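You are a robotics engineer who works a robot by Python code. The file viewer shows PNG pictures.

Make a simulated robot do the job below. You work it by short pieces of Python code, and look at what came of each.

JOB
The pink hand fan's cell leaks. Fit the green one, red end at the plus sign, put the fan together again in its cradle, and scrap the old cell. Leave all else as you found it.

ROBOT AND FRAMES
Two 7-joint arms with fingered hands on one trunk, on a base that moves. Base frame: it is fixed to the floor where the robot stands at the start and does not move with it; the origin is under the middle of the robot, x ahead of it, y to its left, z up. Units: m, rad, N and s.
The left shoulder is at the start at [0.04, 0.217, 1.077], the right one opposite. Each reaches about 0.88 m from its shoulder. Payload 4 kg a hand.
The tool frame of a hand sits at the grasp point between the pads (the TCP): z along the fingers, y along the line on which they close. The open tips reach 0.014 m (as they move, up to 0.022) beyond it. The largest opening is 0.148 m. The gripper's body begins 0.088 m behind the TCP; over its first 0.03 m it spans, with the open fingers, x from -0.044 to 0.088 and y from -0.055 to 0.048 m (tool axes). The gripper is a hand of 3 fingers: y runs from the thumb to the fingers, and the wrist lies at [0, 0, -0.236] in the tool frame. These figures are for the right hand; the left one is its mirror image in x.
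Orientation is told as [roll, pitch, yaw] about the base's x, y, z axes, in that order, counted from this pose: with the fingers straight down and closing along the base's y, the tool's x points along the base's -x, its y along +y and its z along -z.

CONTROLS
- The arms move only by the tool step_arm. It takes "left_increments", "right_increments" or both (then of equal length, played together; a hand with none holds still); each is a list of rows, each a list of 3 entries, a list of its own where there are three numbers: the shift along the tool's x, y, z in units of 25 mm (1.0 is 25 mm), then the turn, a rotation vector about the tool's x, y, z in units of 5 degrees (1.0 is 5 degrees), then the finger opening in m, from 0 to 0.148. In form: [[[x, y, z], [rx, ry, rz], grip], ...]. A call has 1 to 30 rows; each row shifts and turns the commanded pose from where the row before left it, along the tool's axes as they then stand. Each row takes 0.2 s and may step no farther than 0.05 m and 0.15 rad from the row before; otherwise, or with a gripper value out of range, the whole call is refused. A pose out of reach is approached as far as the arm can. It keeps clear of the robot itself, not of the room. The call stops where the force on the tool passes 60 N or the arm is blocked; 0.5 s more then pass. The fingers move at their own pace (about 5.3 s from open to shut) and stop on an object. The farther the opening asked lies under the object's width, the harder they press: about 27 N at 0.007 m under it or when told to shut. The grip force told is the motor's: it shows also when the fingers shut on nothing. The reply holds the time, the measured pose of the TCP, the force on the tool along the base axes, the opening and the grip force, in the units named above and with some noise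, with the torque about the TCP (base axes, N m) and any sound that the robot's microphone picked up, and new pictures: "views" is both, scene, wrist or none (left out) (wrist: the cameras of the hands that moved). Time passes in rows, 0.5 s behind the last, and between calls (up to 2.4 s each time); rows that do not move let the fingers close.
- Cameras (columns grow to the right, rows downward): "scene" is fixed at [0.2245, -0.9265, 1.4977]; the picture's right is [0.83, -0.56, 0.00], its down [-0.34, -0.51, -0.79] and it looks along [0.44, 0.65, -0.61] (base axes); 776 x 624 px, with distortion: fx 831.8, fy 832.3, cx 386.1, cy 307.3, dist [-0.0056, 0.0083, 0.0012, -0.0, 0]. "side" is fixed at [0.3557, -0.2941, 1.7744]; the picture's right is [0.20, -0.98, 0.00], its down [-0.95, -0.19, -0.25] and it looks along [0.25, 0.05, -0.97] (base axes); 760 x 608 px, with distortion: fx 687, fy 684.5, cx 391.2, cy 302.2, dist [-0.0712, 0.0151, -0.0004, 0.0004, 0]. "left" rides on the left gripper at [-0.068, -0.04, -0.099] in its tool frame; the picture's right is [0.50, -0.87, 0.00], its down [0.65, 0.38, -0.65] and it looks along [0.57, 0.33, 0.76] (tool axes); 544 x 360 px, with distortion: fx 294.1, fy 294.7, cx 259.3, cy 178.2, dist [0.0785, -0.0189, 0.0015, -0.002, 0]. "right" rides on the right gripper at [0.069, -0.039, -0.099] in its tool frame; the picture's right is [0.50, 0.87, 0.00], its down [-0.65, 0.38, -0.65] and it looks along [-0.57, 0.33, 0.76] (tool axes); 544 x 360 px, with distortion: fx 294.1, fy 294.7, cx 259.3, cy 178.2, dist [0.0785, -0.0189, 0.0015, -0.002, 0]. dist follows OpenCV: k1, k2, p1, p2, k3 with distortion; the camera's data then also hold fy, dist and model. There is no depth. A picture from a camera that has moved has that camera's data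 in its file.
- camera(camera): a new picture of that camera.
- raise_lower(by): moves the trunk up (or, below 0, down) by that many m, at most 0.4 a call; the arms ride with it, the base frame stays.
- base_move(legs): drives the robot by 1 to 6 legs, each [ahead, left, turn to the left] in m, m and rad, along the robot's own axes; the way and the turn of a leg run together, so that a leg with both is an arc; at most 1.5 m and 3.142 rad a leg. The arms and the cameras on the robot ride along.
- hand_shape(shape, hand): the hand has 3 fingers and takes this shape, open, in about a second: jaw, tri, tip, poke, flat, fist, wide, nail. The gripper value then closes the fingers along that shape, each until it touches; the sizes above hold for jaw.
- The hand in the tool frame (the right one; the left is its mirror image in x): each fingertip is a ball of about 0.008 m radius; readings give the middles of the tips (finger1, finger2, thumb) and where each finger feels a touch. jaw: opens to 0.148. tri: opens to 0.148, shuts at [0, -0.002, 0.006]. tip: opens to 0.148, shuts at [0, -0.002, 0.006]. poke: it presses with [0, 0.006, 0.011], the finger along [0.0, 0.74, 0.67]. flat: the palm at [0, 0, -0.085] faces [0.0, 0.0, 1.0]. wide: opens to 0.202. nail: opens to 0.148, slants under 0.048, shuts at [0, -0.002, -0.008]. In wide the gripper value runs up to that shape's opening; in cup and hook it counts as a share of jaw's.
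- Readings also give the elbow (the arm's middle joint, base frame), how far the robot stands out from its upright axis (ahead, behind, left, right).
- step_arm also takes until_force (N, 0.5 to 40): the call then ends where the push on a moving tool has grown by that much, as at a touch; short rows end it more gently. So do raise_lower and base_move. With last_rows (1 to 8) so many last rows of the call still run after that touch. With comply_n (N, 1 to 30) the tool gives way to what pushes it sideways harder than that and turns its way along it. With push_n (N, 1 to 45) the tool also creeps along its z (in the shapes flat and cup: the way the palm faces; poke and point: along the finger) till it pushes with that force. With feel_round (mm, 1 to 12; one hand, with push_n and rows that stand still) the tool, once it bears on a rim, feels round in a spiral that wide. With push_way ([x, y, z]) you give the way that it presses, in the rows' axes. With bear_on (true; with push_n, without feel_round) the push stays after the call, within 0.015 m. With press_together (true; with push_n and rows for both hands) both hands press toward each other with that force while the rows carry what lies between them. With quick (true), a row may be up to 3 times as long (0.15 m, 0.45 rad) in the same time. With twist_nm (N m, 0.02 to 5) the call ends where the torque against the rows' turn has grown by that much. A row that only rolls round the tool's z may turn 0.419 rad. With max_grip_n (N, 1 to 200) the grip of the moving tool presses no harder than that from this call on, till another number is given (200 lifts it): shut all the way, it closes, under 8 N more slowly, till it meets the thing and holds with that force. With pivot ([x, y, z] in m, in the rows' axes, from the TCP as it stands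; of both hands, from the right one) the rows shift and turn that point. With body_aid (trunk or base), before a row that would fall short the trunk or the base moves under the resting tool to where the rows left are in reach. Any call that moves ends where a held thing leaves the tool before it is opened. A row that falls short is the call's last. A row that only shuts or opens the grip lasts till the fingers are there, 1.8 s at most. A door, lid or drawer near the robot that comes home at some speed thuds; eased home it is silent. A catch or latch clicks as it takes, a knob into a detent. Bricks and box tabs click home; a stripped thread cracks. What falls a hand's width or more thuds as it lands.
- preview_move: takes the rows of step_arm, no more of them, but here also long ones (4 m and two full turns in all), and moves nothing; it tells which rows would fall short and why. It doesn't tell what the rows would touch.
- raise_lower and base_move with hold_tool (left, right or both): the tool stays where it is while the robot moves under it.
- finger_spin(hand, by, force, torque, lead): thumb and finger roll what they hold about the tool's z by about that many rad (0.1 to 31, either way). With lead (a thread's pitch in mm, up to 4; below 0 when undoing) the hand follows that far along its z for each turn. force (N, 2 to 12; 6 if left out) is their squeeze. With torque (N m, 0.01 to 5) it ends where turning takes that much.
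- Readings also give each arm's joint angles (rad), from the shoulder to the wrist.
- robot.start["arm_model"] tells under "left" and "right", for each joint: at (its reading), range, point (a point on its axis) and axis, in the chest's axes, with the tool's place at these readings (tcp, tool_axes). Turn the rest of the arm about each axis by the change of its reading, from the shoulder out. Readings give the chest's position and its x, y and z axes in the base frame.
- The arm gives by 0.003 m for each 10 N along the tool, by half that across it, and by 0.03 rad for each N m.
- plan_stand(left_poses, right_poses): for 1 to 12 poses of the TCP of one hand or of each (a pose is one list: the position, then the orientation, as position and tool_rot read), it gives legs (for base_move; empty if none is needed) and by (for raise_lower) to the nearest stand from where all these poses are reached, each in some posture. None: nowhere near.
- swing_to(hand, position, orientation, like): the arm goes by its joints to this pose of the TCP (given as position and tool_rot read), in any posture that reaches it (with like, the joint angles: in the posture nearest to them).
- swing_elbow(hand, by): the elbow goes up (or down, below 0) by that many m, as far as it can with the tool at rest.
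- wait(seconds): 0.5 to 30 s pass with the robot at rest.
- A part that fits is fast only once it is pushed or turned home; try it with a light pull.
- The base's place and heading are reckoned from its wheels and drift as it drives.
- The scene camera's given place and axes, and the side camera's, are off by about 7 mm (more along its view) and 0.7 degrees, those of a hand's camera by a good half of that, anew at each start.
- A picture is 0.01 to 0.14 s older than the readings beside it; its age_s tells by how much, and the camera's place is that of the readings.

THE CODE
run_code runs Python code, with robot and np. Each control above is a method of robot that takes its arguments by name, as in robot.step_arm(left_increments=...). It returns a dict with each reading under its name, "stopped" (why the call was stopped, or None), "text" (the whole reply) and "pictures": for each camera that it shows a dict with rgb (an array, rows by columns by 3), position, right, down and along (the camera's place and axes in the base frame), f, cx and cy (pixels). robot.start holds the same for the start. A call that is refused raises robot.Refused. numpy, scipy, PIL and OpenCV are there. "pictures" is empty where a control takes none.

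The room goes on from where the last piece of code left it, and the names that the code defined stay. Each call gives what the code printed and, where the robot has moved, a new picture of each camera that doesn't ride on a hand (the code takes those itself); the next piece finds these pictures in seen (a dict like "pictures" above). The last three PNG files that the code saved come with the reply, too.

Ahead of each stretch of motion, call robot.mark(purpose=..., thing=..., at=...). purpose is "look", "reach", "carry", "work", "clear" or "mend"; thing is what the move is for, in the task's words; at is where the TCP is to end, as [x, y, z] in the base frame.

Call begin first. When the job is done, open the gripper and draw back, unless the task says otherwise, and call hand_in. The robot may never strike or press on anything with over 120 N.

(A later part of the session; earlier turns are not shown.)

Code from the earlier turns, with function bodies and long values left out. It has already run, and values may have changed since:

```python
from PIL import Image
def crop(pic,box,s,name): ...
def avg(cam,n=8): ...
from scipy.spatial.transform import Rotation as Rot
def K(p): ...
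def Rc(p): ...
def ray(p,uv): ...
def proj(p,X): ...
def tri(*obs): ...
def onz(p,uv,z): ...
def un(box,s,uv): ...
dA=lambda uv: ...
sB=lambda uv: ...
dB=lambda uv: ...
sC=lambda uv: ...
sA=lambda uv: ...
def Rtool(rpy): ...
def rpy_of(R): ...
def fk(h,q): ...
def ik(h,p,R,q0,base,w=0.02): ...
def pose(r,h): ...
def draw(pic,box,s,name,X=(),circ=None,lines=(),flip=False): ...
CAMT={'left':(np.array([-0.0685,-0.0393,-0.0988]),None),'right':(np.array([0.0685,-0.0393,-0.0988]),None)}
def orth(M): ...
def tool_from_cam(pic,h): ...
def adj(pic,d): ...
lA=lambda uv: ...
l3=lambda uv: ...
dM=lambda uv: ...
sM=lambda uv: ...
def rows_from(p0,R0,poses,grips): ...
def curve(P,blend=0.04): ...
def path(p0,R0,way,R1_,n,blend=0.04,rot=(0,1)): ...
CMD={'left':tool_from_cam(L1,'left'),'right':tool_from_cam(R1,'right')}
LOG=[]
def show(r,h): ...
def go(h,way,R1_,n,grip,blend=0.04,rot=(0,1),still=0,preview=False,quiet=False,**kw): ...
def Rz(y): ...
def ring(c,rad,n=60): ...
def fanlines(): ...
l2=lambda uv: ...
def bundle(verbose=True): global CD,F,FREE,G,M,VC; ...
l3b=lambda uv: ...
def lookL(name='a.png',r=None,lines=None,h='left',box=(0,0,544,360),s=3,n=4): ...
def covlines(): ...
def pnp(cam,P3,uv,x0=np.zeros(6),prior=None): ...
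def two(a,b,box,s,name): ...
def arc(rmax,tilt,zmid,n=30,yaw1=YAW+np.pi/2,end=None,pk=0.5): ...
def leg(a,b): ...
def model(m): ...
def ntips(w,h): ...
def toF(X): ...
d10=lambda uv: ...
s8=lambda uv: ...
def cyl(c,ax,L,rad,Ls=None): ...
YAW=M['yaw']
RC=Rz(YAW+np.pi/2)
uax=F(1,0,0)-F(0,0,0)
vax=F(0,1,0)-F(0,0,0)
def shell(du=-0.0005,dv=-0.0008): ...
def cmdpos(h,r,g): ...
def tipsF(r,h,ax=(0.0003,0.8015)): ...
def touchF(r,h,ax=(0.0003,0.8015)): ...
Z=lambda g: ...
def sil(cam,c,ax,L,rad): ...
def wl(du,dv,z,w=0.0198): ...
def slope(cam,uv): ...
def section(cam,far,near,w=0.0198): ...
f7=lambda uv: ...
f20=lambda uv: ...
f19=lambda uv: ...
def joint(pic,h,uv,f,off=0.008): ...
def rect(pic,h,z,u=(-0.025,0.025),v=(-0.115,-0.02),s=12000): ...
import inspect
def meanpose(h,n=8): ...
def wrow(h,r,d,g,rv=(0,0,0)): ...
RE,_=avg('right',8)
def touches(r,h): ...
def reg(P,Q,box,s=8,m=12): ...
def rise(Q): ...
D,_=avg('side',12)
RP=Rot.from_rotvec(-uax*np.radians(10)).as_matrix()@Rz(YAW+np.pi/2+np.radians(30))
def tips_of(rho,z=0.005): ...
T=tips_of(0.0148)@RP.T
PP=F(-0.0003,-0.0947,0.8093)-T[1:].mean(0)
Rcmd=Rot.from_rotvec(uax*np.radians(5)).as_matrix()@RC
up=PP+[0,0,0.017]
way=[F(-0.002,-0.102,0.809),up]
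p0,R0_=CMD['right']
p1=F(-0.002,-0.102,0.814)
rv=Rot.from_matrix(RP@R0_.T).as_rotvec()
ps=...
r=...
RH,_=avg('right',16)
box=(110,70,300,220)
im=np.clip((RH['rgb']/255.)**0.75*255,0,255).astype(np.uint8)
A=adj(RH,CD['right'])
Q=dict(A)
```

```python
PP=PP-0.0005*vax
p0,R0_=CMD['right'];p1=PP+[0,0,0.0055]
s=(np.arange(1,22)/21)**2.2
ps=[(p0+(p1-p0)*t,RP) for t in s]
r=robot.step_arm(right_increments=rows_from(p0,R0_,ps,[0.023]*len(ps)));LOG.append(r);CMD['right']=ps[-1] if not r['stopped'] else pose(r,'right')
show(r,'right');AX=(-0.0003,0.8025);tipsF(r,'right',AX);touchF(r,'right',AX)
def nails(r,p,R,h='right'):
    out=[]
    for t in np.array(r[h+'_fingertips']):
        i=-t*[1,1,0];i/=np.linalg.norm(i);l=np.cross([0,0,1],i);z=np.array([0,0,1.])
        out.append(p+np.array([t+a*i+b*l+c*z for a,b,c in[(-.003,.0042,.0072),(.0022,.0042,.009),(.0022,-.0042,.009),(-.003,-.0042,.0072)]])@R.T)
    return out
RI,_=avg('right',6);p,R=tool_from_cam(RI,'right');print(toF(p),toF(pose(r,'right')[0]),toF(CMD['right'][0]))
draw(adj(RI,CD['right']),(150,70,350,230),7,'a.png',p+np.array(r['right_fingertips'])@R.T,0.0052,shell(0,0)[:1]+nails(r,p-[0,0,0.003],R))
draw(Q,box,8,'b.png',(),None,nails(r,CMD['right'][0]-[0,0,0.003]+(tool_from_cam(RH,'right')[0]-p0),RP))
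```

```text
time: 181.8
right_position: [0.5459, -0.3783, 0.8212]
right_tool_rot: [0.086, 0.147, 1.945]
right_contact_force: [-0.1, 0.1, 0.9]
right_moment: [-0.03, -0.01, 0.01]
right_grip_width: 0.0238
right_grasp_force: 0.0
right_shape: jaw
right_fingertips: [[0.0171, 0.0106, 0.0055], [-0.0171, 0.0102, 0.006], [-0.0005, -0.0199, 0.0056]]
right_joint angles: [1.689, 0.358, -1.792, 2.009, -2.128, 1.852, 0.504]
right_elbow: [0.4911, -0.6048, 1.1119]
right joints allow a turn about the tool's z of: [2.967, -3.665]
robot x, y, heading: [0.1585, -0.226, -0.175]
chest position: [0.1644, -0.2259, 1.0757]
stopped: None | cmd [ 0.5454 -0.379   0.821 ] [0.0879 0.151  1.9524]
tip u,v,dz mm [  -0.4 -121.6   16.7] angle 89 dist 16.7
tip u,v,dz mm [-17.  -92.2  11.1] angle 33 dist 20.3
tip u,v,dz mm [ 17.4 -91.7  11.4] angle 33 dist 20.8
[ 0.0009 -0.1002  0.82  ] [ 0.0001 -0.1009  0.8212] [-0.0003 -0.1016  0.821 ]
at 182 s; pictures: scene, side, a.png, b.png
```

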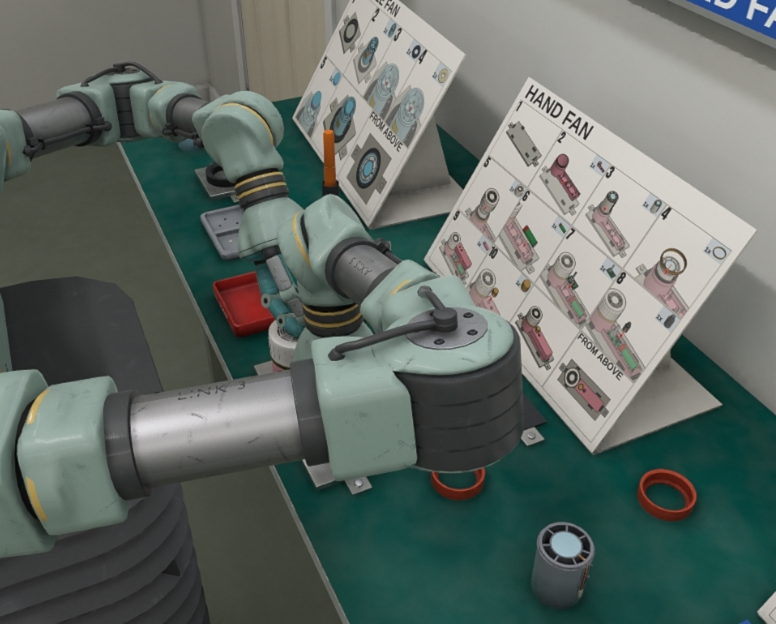

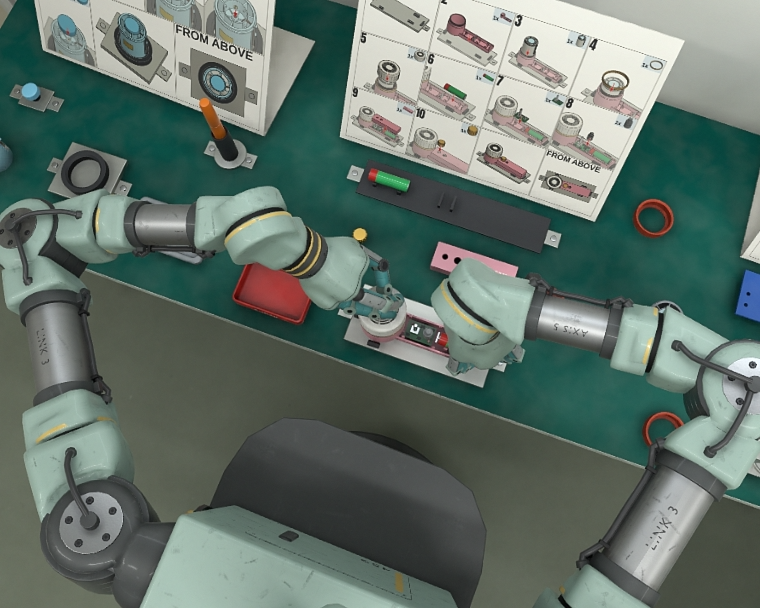

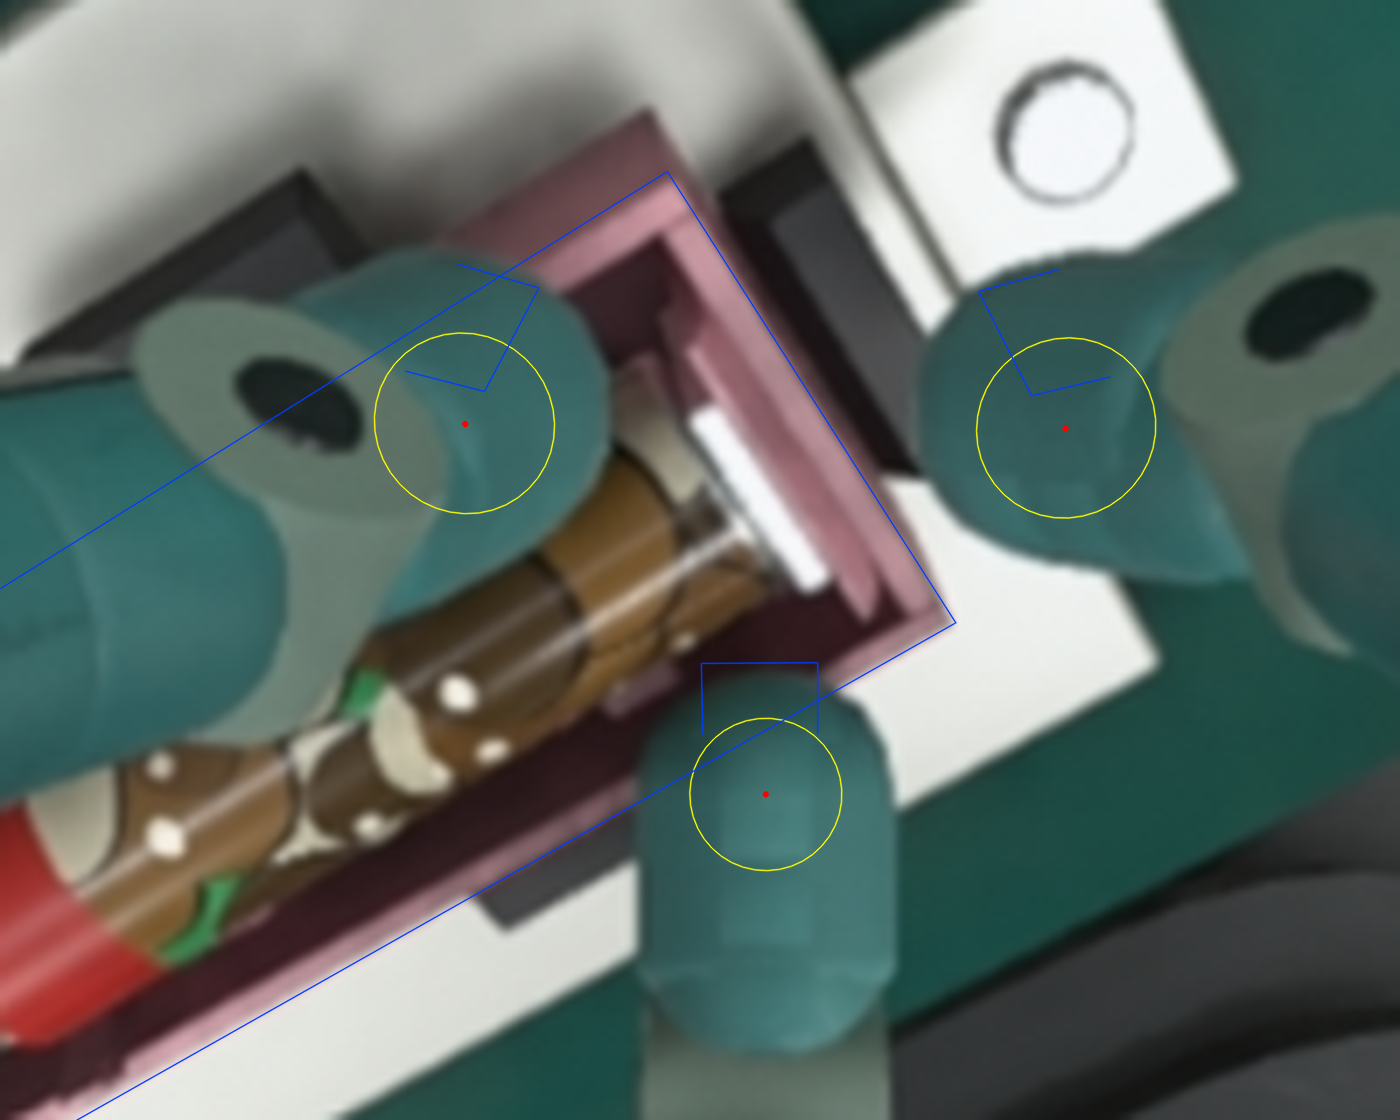

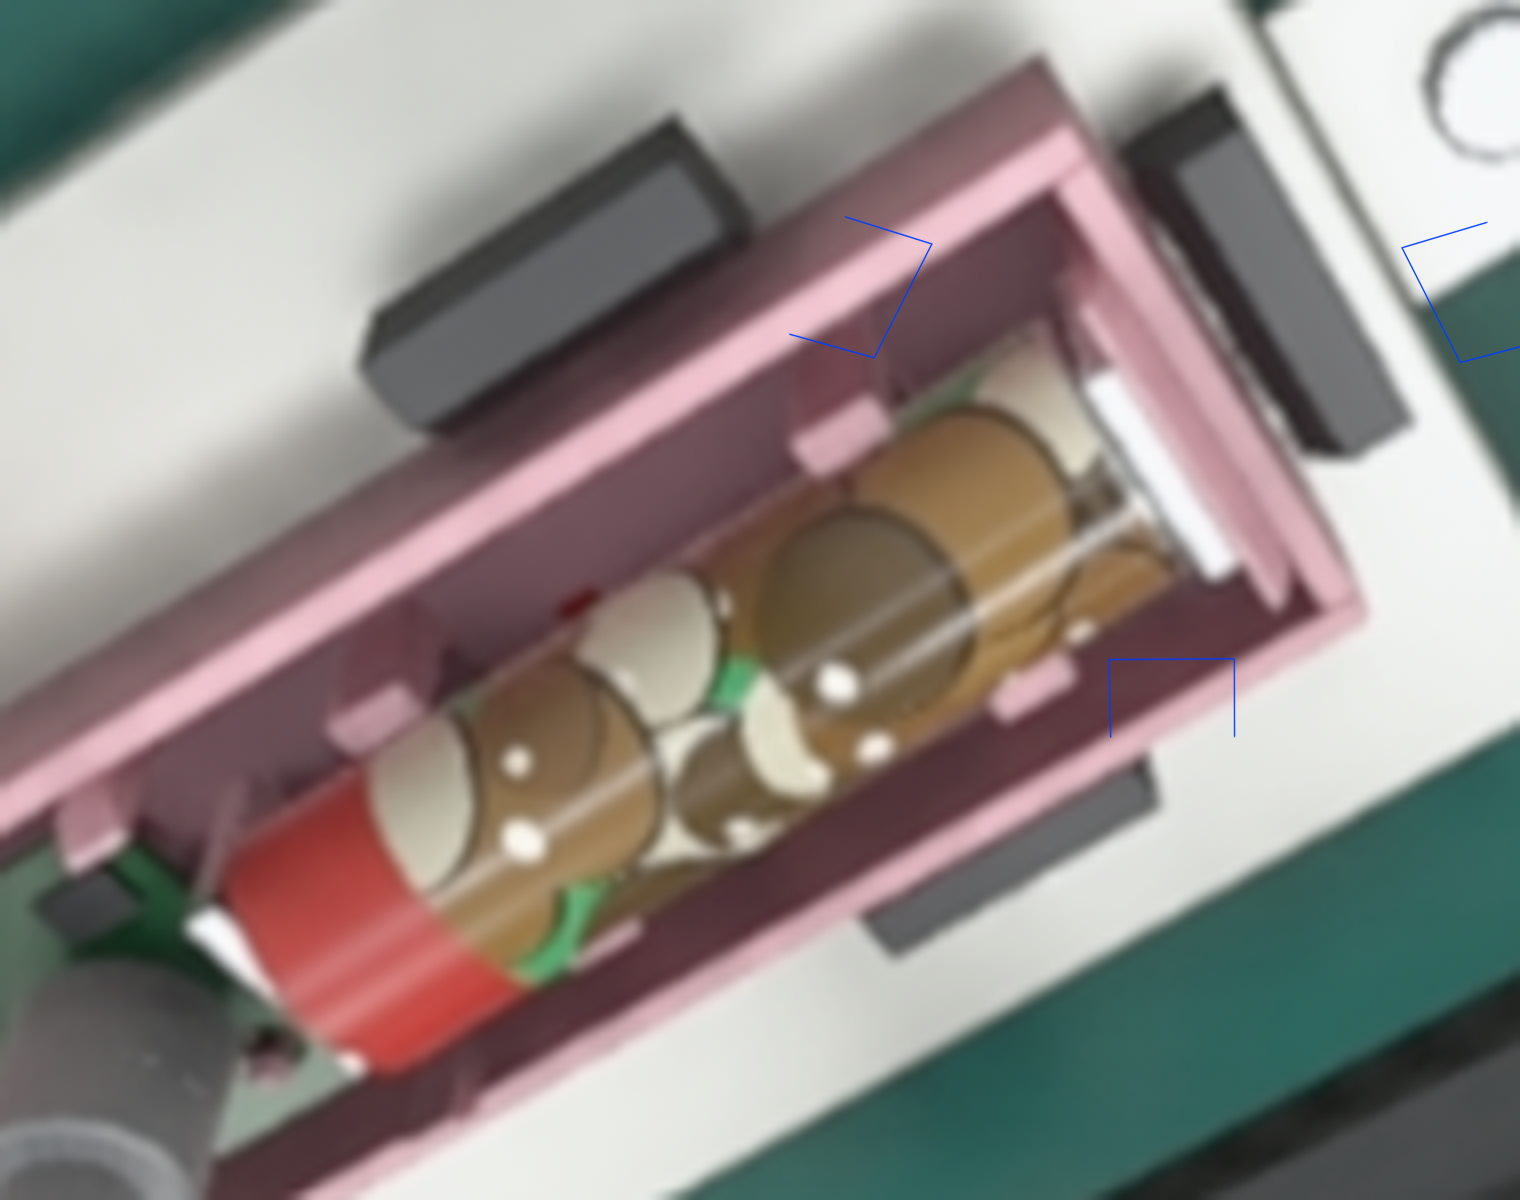

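```python
pl,Rl=pose(r,'left');print(toF(pl),r['left_contact_force'],r['left_fingertips'])
d=np.array([0,0,-1.])*np.cos(np.radians(14))-vax*np.sin(np.radians(14))
robot.mark(purpose='work',thing='hand fan',at=list(map(float,pl)))
r=robot.step_arm(left_increments=[Z(0)]*5,push_n=20,push_way=list(map(float,Rl.T@d)),bear_on=True);LOG.append(r);show(r,'left')
robot.mark(purpose='reach',thing='old cell',at=list(map(float,PP)))
r=go('right',[CMD['right'][0]-0.0012*vax-[0,0,0.003]],None,2,0.018,quiet=True)
r=robot.step_arm(right_increments=[Z(0.018)]*3,push_n=5);LOG.append(r)
print(r['text']);tipsF(r,'right',AX);touchF(r,'right',AX)
RJ,_=avg('right',6);p,R=tool_from_cam(RJ,'right');print(toF(p),toF(pose(r,'right')[0]),toF(cmdpos('right',r,0.018)))
draw(adj(RJ,CD['right']),(150,70,350,230),7,'a.png',p+np.array(r['right_fingertips'])@R.T,0.0052,shell(0,0)[:1]+nails(r,p,R))
```

```text
[0.0101 0.0428 0.8746] [-0.5, 2.3, 8.3] [[0.0084, 0.0111, 0.0022], [0.008, -0.0079, 0.0048], [-0.0003, 0.0026, -0.0012]]
time: 183.4
left_position: [0.5772, -0.237, 0.8742]
left_tool_rot: [-0.064, 0.707, 1.384]
left_contact_force: [0.8, 4.1, 22.6]
left_mean force: [0.99, 2.64, 18.3]
left_still pressing with: 20
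left_moment: [0.05, 0.14, 0.0]
left_grip_width: 0.0
left_grasp_force: 11.6
left_shape: jaw
left_fingertips: [[0.0096, 0.012, 0.0015], [0.0083, -0.0058, 0.0065], [0.0, 0.0048, -0.0005]]
left_touch: [-, -, [-0.0012, 0.0058, 0.0043]]
left_joint angles: [1.243, 0.833, -1.218, 2.182, -1.913, 1.276, 0.932]
left_elbow: [0.5347, 0.1807, 1.0002]
left joints allow a turn about the tool's z of: [4.014, -2.793]
robot x, y, heading: [0.1585, -0.2259, -0.175]
chest position: [0.1625, -0.2273, 1.0759]
stopped: None | cmd [ 0.5763 -0.2388  0.8727] [-0.056  0.702  1.389]
time: 186.7
left_position: [0.578, -0.2386, 0.8733]
left_tool_rot: [-0.064, 0.707, 1.384]
left_contact_force: [2.8, 1.0, 17.1]
left_mean force: [1.65, 2.6, 20.46]
left_still pressing with: 20
left_moment: [-0.01, 0.1, 0.01]
left_grip_width: 0.0
left_grasp_force: 13.9
left_shape: jaw
left_fingertips: [[0.011, 0.0113, 0.0012], [0.0073, -0.0068, 0.0049], [-0.0008, 0.0047, -0.0024]]
left_touch: [-, -, [0.0003, 0.0048, 0.0024]]
left_joint angles: [1.243, 0.831, -1.218, 2.182, -1.915, 1.278, 0.934]
left_elbow: [0.533, 0.1835, 1.0015]
right_position: [0.5457, -0.3804, 0.8179]
right_tool_rot: [0.084, 0.146, 1.948]
right_contact_force: [-1.4, 1.8, 5.0]
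right_mean force: [-0.37, 0.3, 3.95]
right_moment: [0.03, -0.06, 0.04]
right_grip_width: 0.018
right_grasp_force: 0.0
right_shape: jaw
right_fingertips: [[0.0152, 0.0076, 0.0049], [-0.0146, 0.0088, 0.0062], [-0.0004, -0.0158, 0.0056]]
right_touch: [-, -, [0.0026, -0.0181, 0.0155]]
right_joint angles: [1.684, 0.363, -1.798, 2.012, -2.135, 1.847, 0.506]
right_elbow: [0.4869, -0.6073, 1.1092]
right joints allow a turn about the tool's z of: [2.967, -3.665]
trunk travel left (down, up): [-0.247, 0.259]
robot x, y, heading: [0.1585, -0.226, -0.175]
stands out: [0.504, 0.276, 0.541, 0.381]
chest position: [0.1627, -0.2275, 1.0759]
chest axes: [[0.9849, -0.1732, -0.0029], [0.1732, 0.9849, -0.0009], [0.003, 0.0004, 1.0]]
tip u,v,dz mm [   1.4 -120.5   13.4] angle 84 dist 13.5
tip u,v,dz mm [-14.4 -95.8   7.9] angle 29 dist 16.4
tip u,v,dz mm [ 14.  -95.8   8.5] angle 31 dist 16.4
  touch [ 17.5 -98.9  -1. ]
[ 0.0013 -0.1032  0.818 ] [ 0.0002 -0.103   0.8179] [ 0.0003 -0.1042  0.8148]
at 187 s; pictures: scene, side, a.png
```

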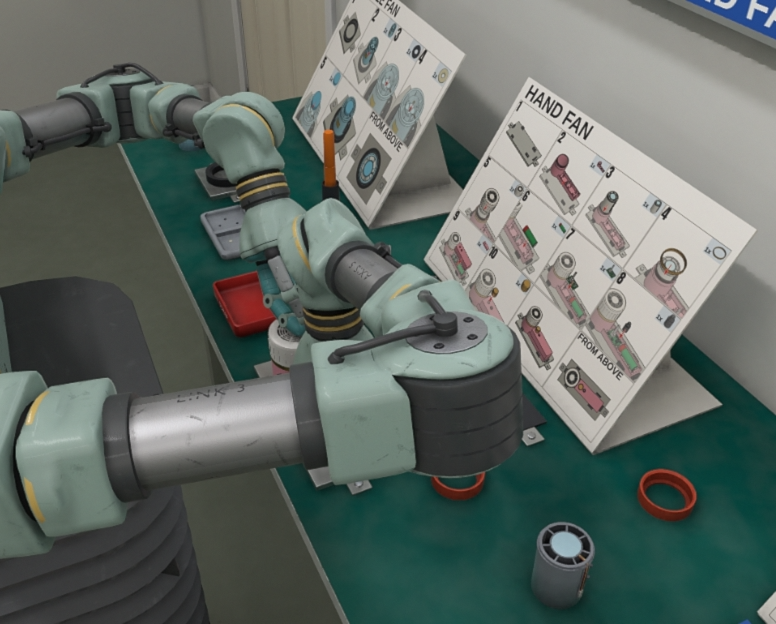

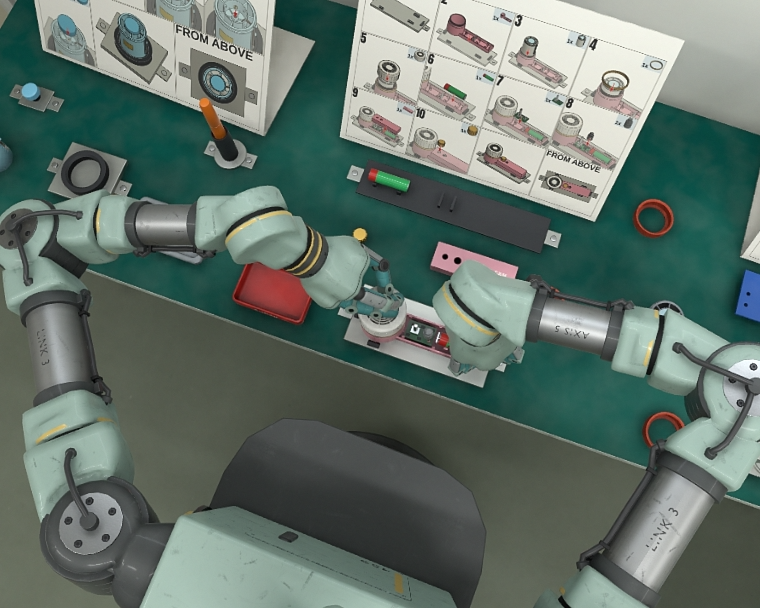

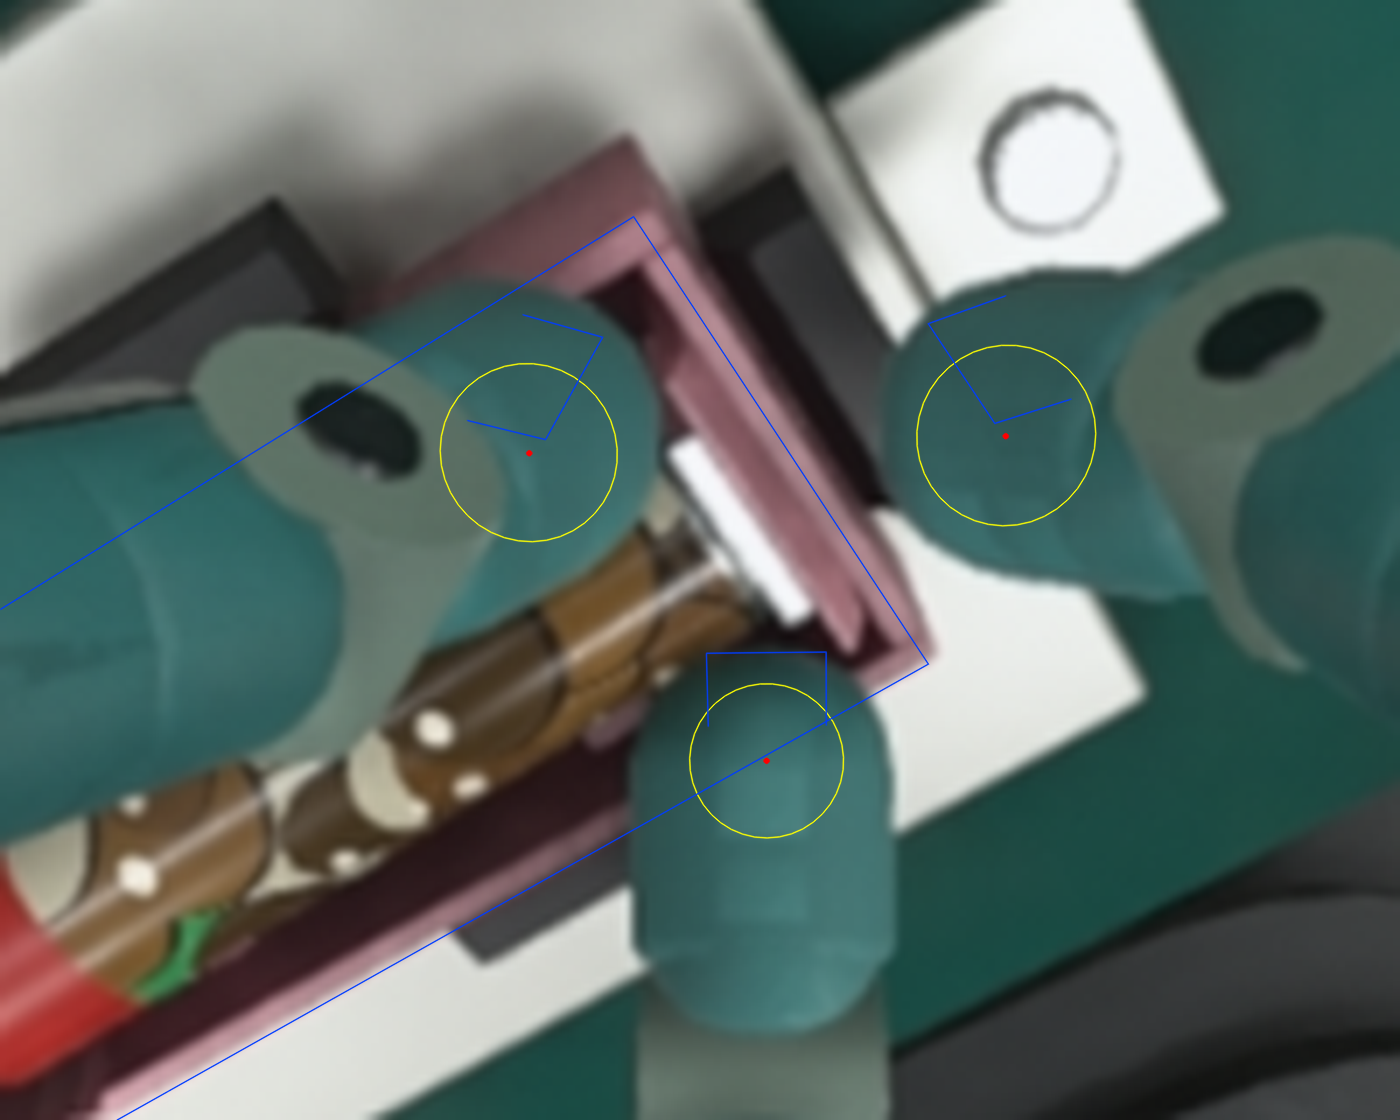

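```python
r=robot.step_arm(right_increments=[wrow('right',r,-0.001*uax+0.0014*vax,0)]+[Z(0)]*4,push_n=5,max_grip_n=27);LOG.append(r)
show(r,'right');print(r['left_contact_force']);tipsF(r,'right',AX);touchF(r,'right',AX)
RK,_=avg('right',6);p,R=tool_from_cam(RK,'right');print(toF(p),toF(pose(r,'right')[0]),toF(cmdpos('right',r,0.0)))
draw(adj(RK,CD['right']),(150,70,350,230),7,'a.png',p+np.array(r['right_fingertips'])@R.T,0.0052,shell(0,0)[:1]+nails(r,p,R))
```

```text
time: 188.4
right_position: [0.5458, -0.38, 0.8169]
right_tool_rot: [0.085, 0.152, 1.948]
right_contact_force: [0.8, 0.5, 6.7]
right_mean force: [0.92, -0.3, 4.68]
right_moment: [0.02, 0.01, 0.0]
right_grip_width: 0.0084
right_grasp_force: 4.8
right_shape: jaw
right_fingertips: [[0.0032, 0.0011, 0.0045], [-0.012, 0.0083, 0.006], [-0.0002, -0.0131, 0.0054]]
right_touch: [[0.0002, -0.0002, 0.0096], [-0.0096, 0.004, 0.012], [-0.003, -0.0098, 0.0088]]
right_joint angles: [1.684, 0.358, -1.801, 2.011, -2.138, 1.848, 0.51]
right_elbow: [0.4864, -0.6027, 1.1079]
right joints allow a turn about the tool's z of: [2.967, -3.665]
robot x, y, heading: [0.1585, -0.226, -0.175]
chest position: [0.1627, -0.2275, 1.0759]
stopped: None | cmd [ 0.5453 -0.3802  0.818 ] [0.0879 0.151  1.9524]
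[1.9, 0.4, 17.0]
tip u,v,dz mm [   1.2 -106.6   10.5] angle 84 dist 10.6
tip u,v,dz mm [-12.6 -97.4   7.4] angle 30 dist 14.6
tip u,v,dz mm [ 11.8 -96.9   8. ] angle 34 dist 14.2
  touch [   0.8 -104.3    5. ]
  touch [ -7.7 -98.4   1.5]
  touch [  7.6 -96.7   4.5]
[ 0.0012 -0.1031  0.8169] [ 0.0002 -0.1026  0.8169] [-0.0008 -0.1027  0.8141]
at 188 s; pictures: scene, side, a.png
```

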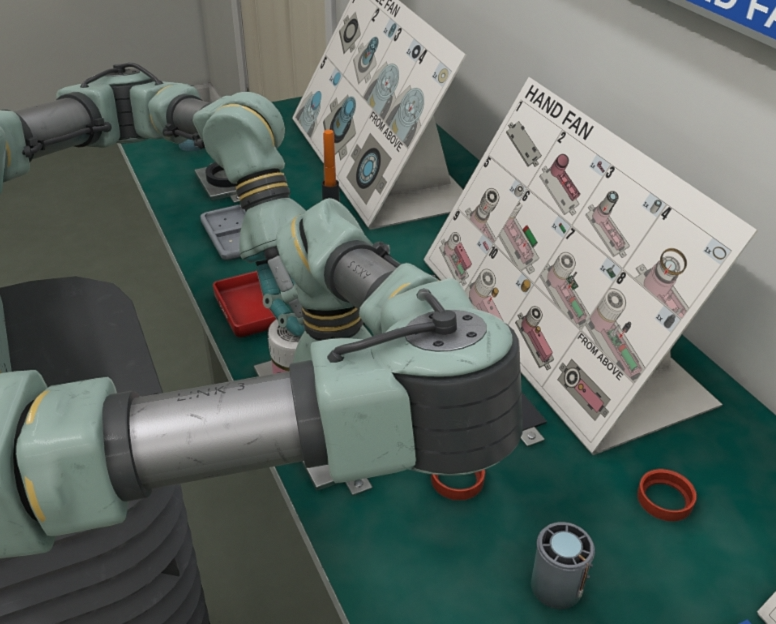

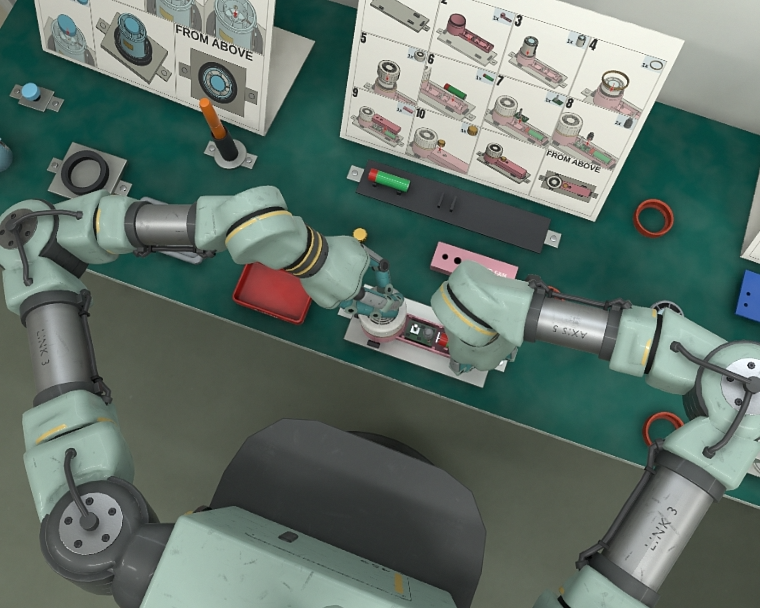

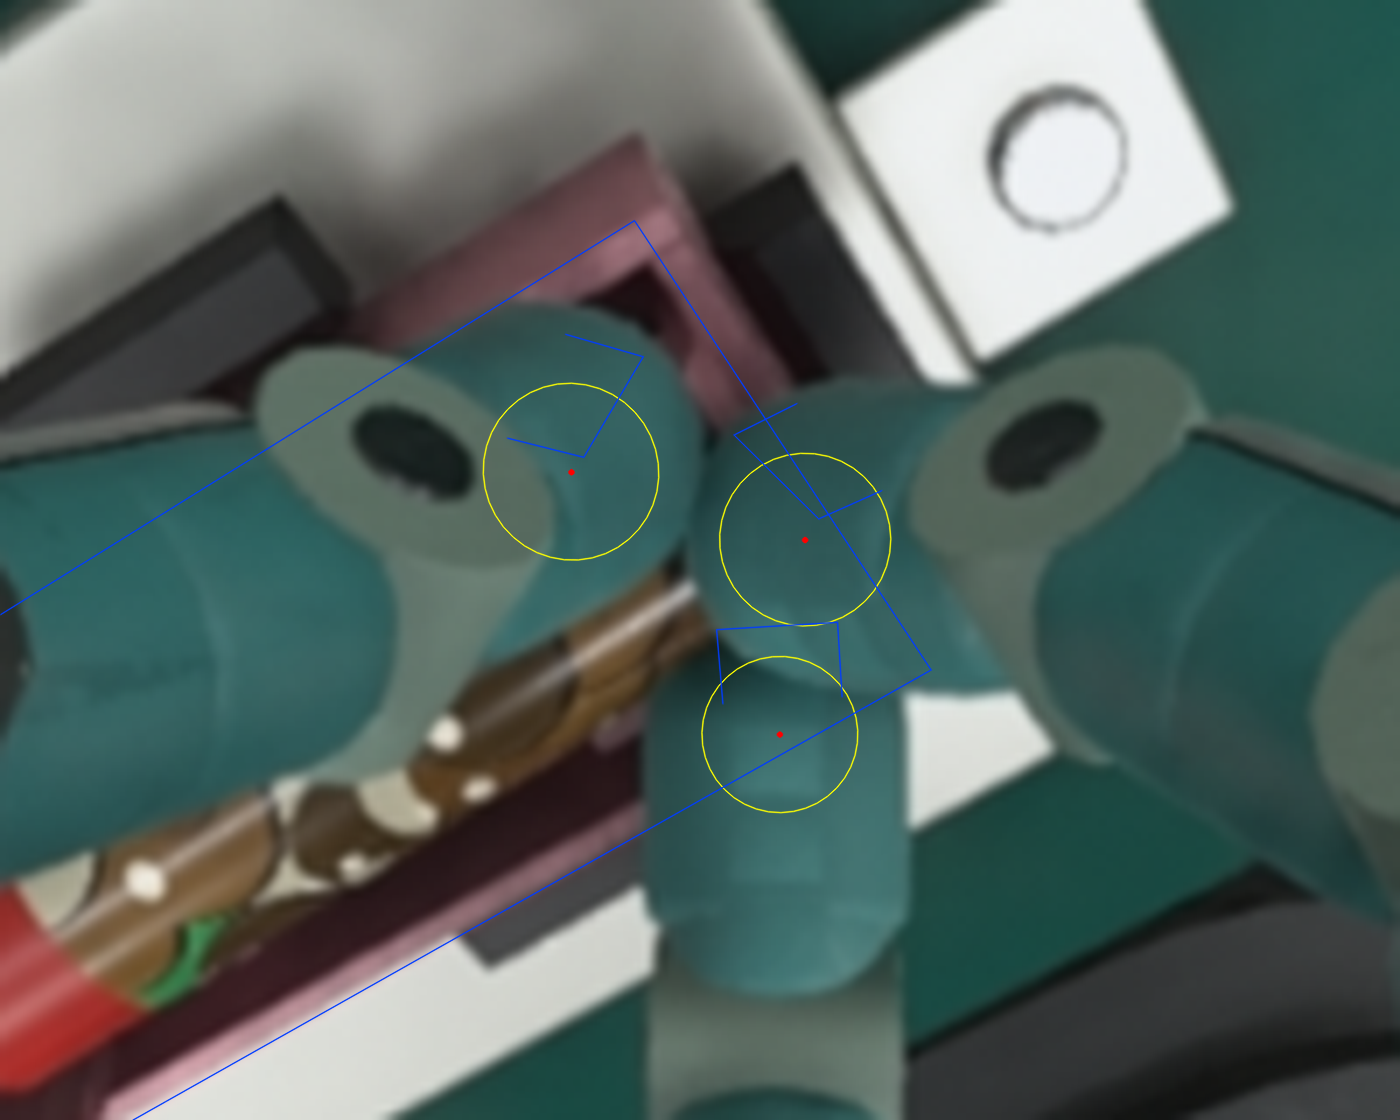

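```python
robot.mark(purpose='work',thing='old cell',at=list(map(float,PP+[0,0,0.012])))
r=robot.step_arm(right_increments=[wrow('right',r,np.array([0,0,0.002])+0.0003*uax,0)]+[Z(0)]*2,max_grip_n=200);LOG.append(r)
show(r,'right');print(r['left_contact_force']);tipsF(r,'right',AX);touchF(r,'right',AX)
RL,_=avg('right',6);p,R=tool_from_cam(RL,'right');print(toF(p),toF(pose(r,'right')[0]),toF(cmdpos('right',r,0.0)))
draw(adj(RL,CD['right']),(110,70,350,250),6,'a.png',p+np.array(r['right_fingertips'])@R.T,0.0052,shell(0,0)[:1]+nails(r,p,R))
```

```text
time: 189.6
right_position: [0.5458, -0.3799, 0.817]
right_tool_rot: [0.088, 0.15, 1.95]
right_contact_force: [0.2, 0.9, 3.7]
right_mean force: [0.04, 0.11, 3.26]
right_moment: [0.06, -0.02, 0.01]
right_grip_width: 0.0098
right_grasp_force: 4.9
right_shape: jaw
right_fingertips: [[0.0039, 0.0019, 0.0043], [-0.0109, 0.0077, 0.006], [0.0008, -0.0121, 0.0055]]
right_touch: [[0.0009, 0.0005, 0.0082], [-0.0095, 0.0036, 0.0125], [-0.0028, -0.0087, 0.009]]
right_joint angles: [1.684, 0.358, -1.801, 2.009, -2.135, 1.848, 0.506]
right_elbow: [0.4864, -0.6027, 1.1079]
right joints allow a turn about the tool's z of: [2.967, -3.665]
robot x, y, heading: [0.1584, -0.2259, -0.175]
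chest position: [0.1625, -0.2273, 1.0759]
stopped: None | cmd [ 0.5453 -0.3802  0.818 ] [0.0879 0.151  1.9524]
[0.9, 2.0, 17.3]
tip u,v,dz mm [   0.8 -107.5   11. ] angle 86 dist 11.0
tip u,v,dz mm [-11.6 -98.    7.6] angle 33 dist 13.9
tip u,v,dz mm [ 11.4 -98.2   8.2] angle 36 dist 14.0
  touch [   0.5 -104.9    6.6]
  touch [ -7.4 -98.3   1.1]
  touch [  6.6 -97.4   4.5]
[-0.001  -0.103   0.8173] [ 0.0002 -0.1025  0.817 ] [-0.0008 -0.1027  0.8162]
at 190 s; pictures: scene, side, a.png
```

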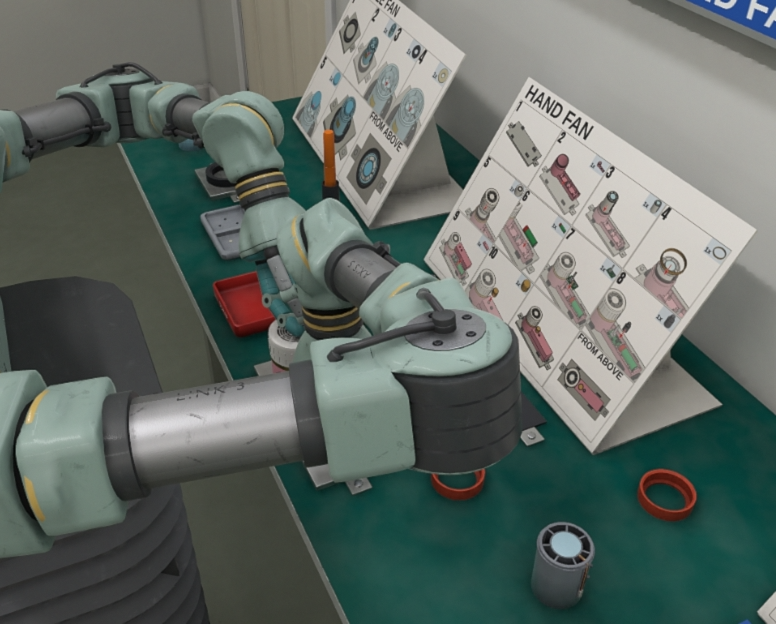

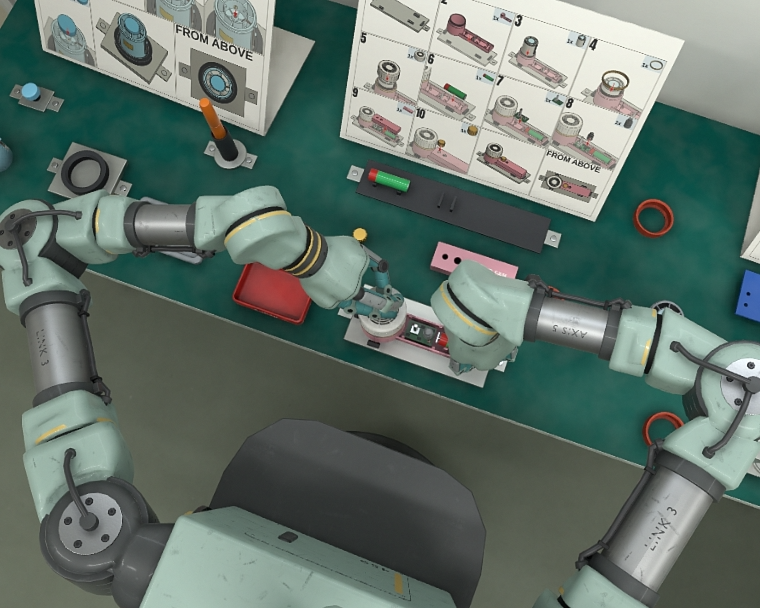

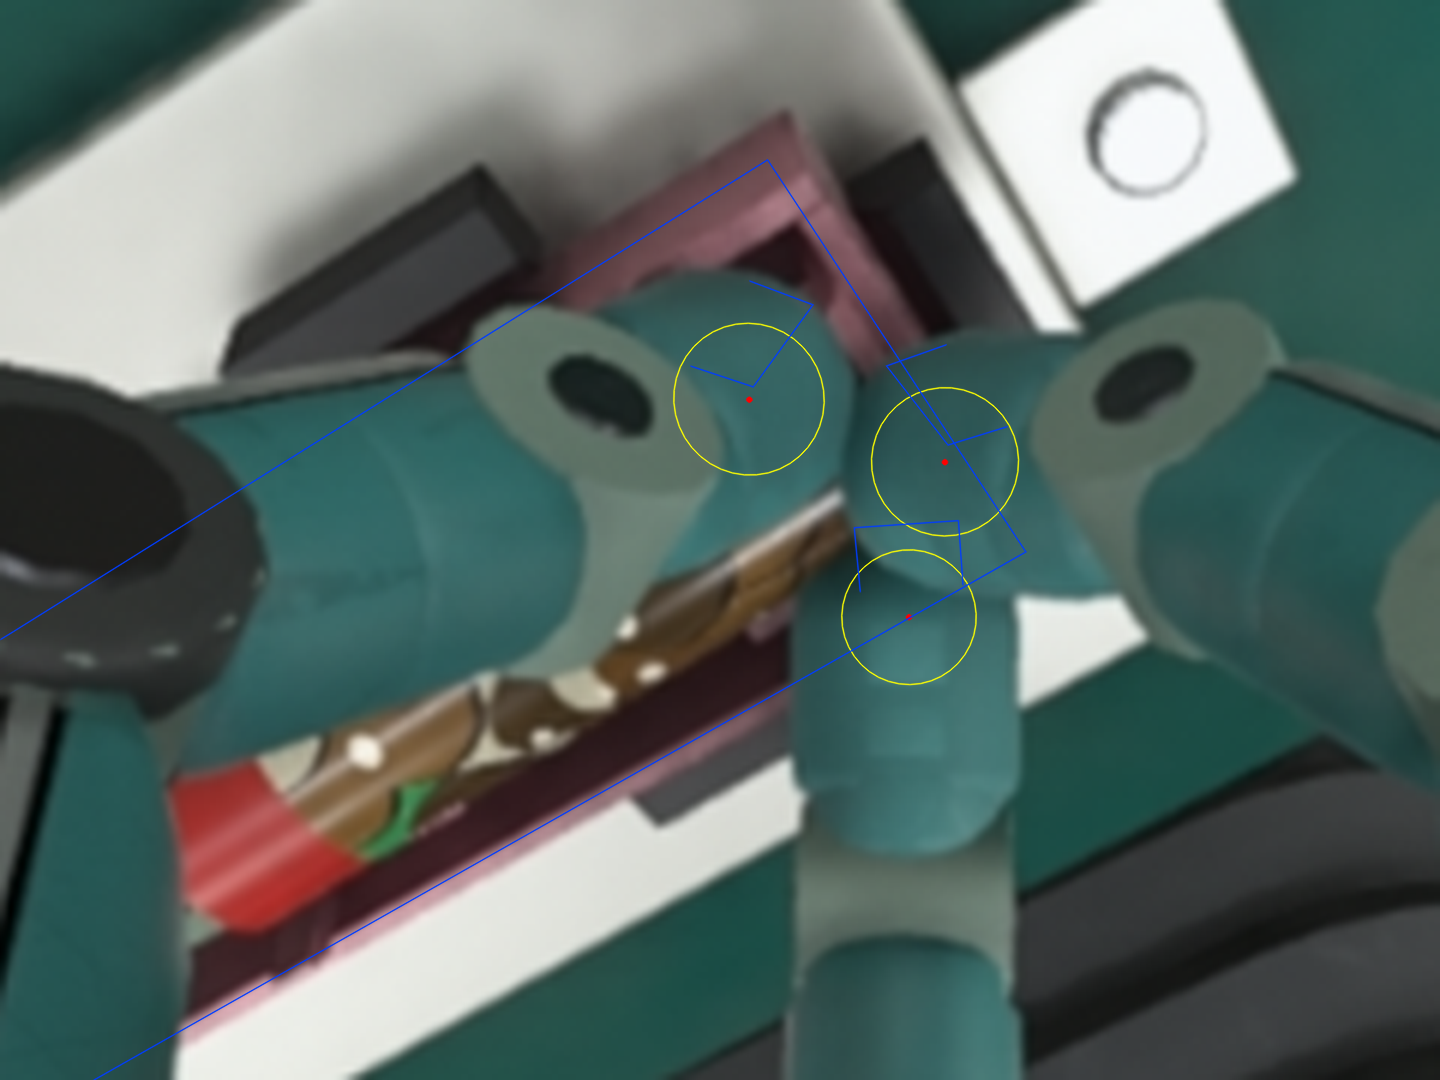

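```python
r=robot.step_arm(right_increments=[wrow('right',r,np.array([0,0,0.0018])+0.0003*vax,0)]*2);LOG.append(r)
show(r,'right');print(r['left_contact_force']);tipsF(r,'right',AX);touchF(r,'right',AX)
RM,_=avg('right',6);p,R=tool_from_cam(RM,'right');print(toF(p),toF(pose(r,'right')[0]),toF(cmdpos('right',r,0.0)))
Image.fromarray(np.hstack([np.array(Image.fromarray(P['rgb']).crop((110,70,330,270)).resize((880,800),Image.LANCZOS)) for P in (RL,RM)])).save('a.png')
```

```text
time: 190.6
right_position: [0.5446, -0.3794, 0.8203]
right_tool_rot: [0.088, 0.151, 1.95]
right_contact_force: [-1.0, 0.3, 0.7]
right_moment: [0.01, 0.01, 0.03]
right_grip_width: 0.0092
right_grasp_force: 7.1
right_shape: jaw
right_fingertips: [[0.0024, 0.001, 0.0037], [-0.0102, 0.0074, 0.0048], [0.0008, -0.0121, 0.0055]]
right_touch: [-, [-0.0089, 0.0031, 0.0112], [-0.0011, -0.01, 0.0103]]
right_joint angles: [1.691, 0.358, -1.798, 2.012, -2.129, 1.854, 0.506]
right_elbow: [0.4883, -0.6084, 1.1114]
right joints allow a turn about the tool's z of: [2.967, -3.665]
robot x, y, heading: [0.1585, -0.226, -0.175]
chest position: [0.1627, -0.2272, 1.076]
stopped: None | cmd [ 0.5453 -0.3802  0.818 ] [0.0879 0.151  1.9524]
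[1.9, 3.4, 21.9]
tip u,v,dz mm [  -0.4 -105.3   14.6] angle 88 dist 14.6
tip u,v,dz mm [-12.3 -97.9  12.2] angle 45 dist 17.3
tip u,v,dz mm [ 10.1 -97.9  11.5] angle 49 dist 15.3
  touch [ -7.9 -98.    5.7]
  touch [  7.4 -98.1   6.6]
[ 0.0005 -0.1024  0.8204] [-0.0011 -0.1022  0.8203] [-0.0006 -0.1015  0.8204]
at 191 s; pictures: scene, side, a.png
```

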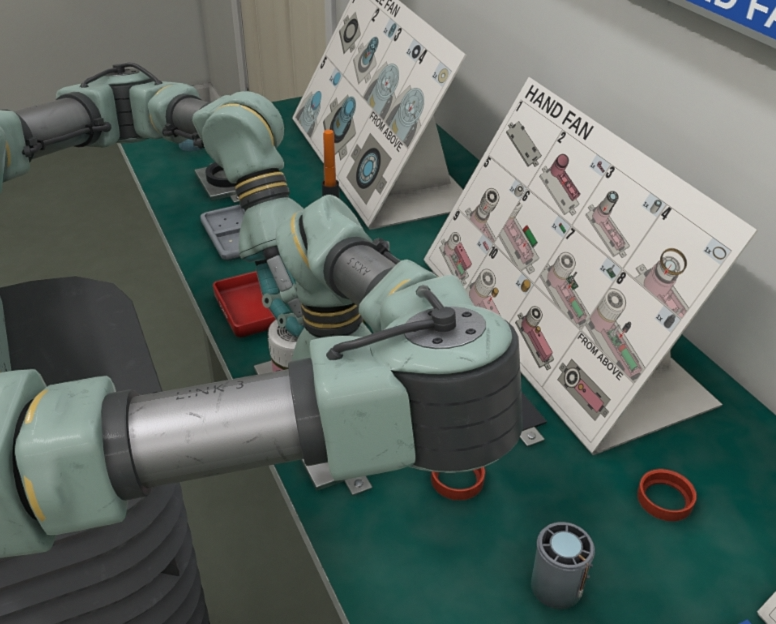

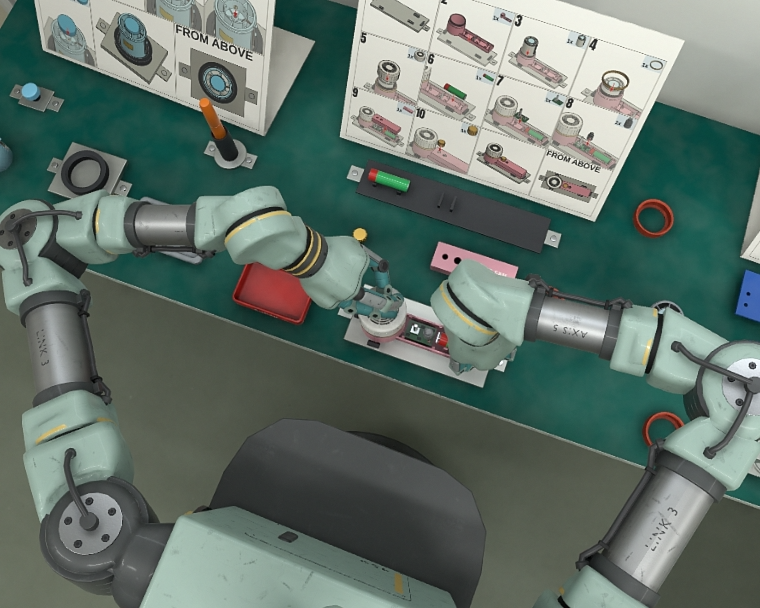

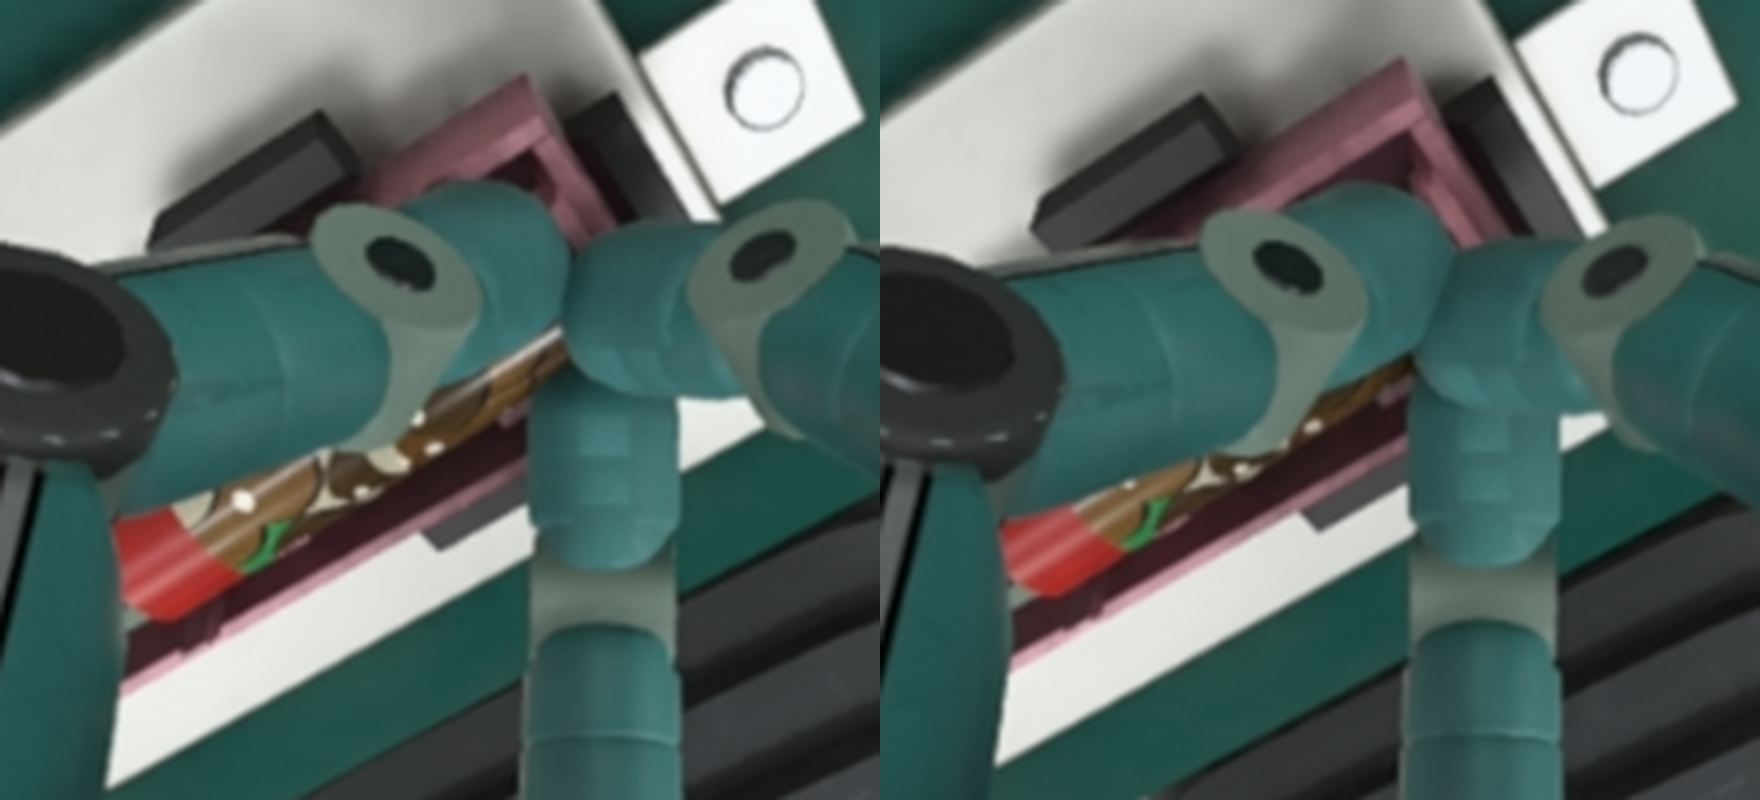

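```python
Dp=D
D,_=avg('side',24)
bx=(420,320,465,355)
Image.fromarray(np.hstack([np.array(Image.fromarray(P['rgb']).crop(bx).resize((900,700),Image.BICUBIC)) for P in (Dp,D)])).save('a.png')
crop(RI,(0,40,400,300),3.5,'b.png');crop(RE,(0,40,400,300),3.5,'c.png')
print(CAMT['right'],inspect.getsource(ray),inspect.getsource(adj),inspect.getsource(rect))
```

```text
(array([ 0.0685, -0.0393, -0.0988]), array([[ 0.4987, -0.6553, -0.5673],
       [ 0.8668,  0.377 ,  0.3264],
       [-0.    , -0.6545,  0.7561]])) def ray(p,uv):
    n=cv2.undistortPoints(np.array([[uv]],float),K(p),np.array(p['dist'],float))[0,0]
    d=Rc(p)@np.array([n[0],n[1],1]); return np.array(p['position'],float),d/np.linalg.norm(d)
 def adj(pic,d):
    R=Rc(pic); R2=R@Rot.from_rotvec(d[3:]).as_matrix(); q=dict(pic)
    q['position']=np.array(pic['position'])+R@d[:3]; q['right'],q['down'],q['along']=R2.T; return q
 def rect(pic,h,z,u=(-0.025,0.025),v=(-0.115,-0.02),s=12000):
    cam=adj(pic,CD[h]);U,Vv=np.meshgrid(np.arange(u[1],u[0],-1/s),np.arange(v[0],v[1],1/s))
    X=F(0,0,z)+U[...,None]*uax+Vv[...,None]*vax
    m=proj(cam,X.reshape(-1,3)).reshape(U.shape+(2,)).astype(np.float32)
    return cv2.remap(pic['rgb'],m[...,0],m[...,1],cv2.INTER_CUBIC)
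at 191 s; pictures: a.png, b.png, c.png
```

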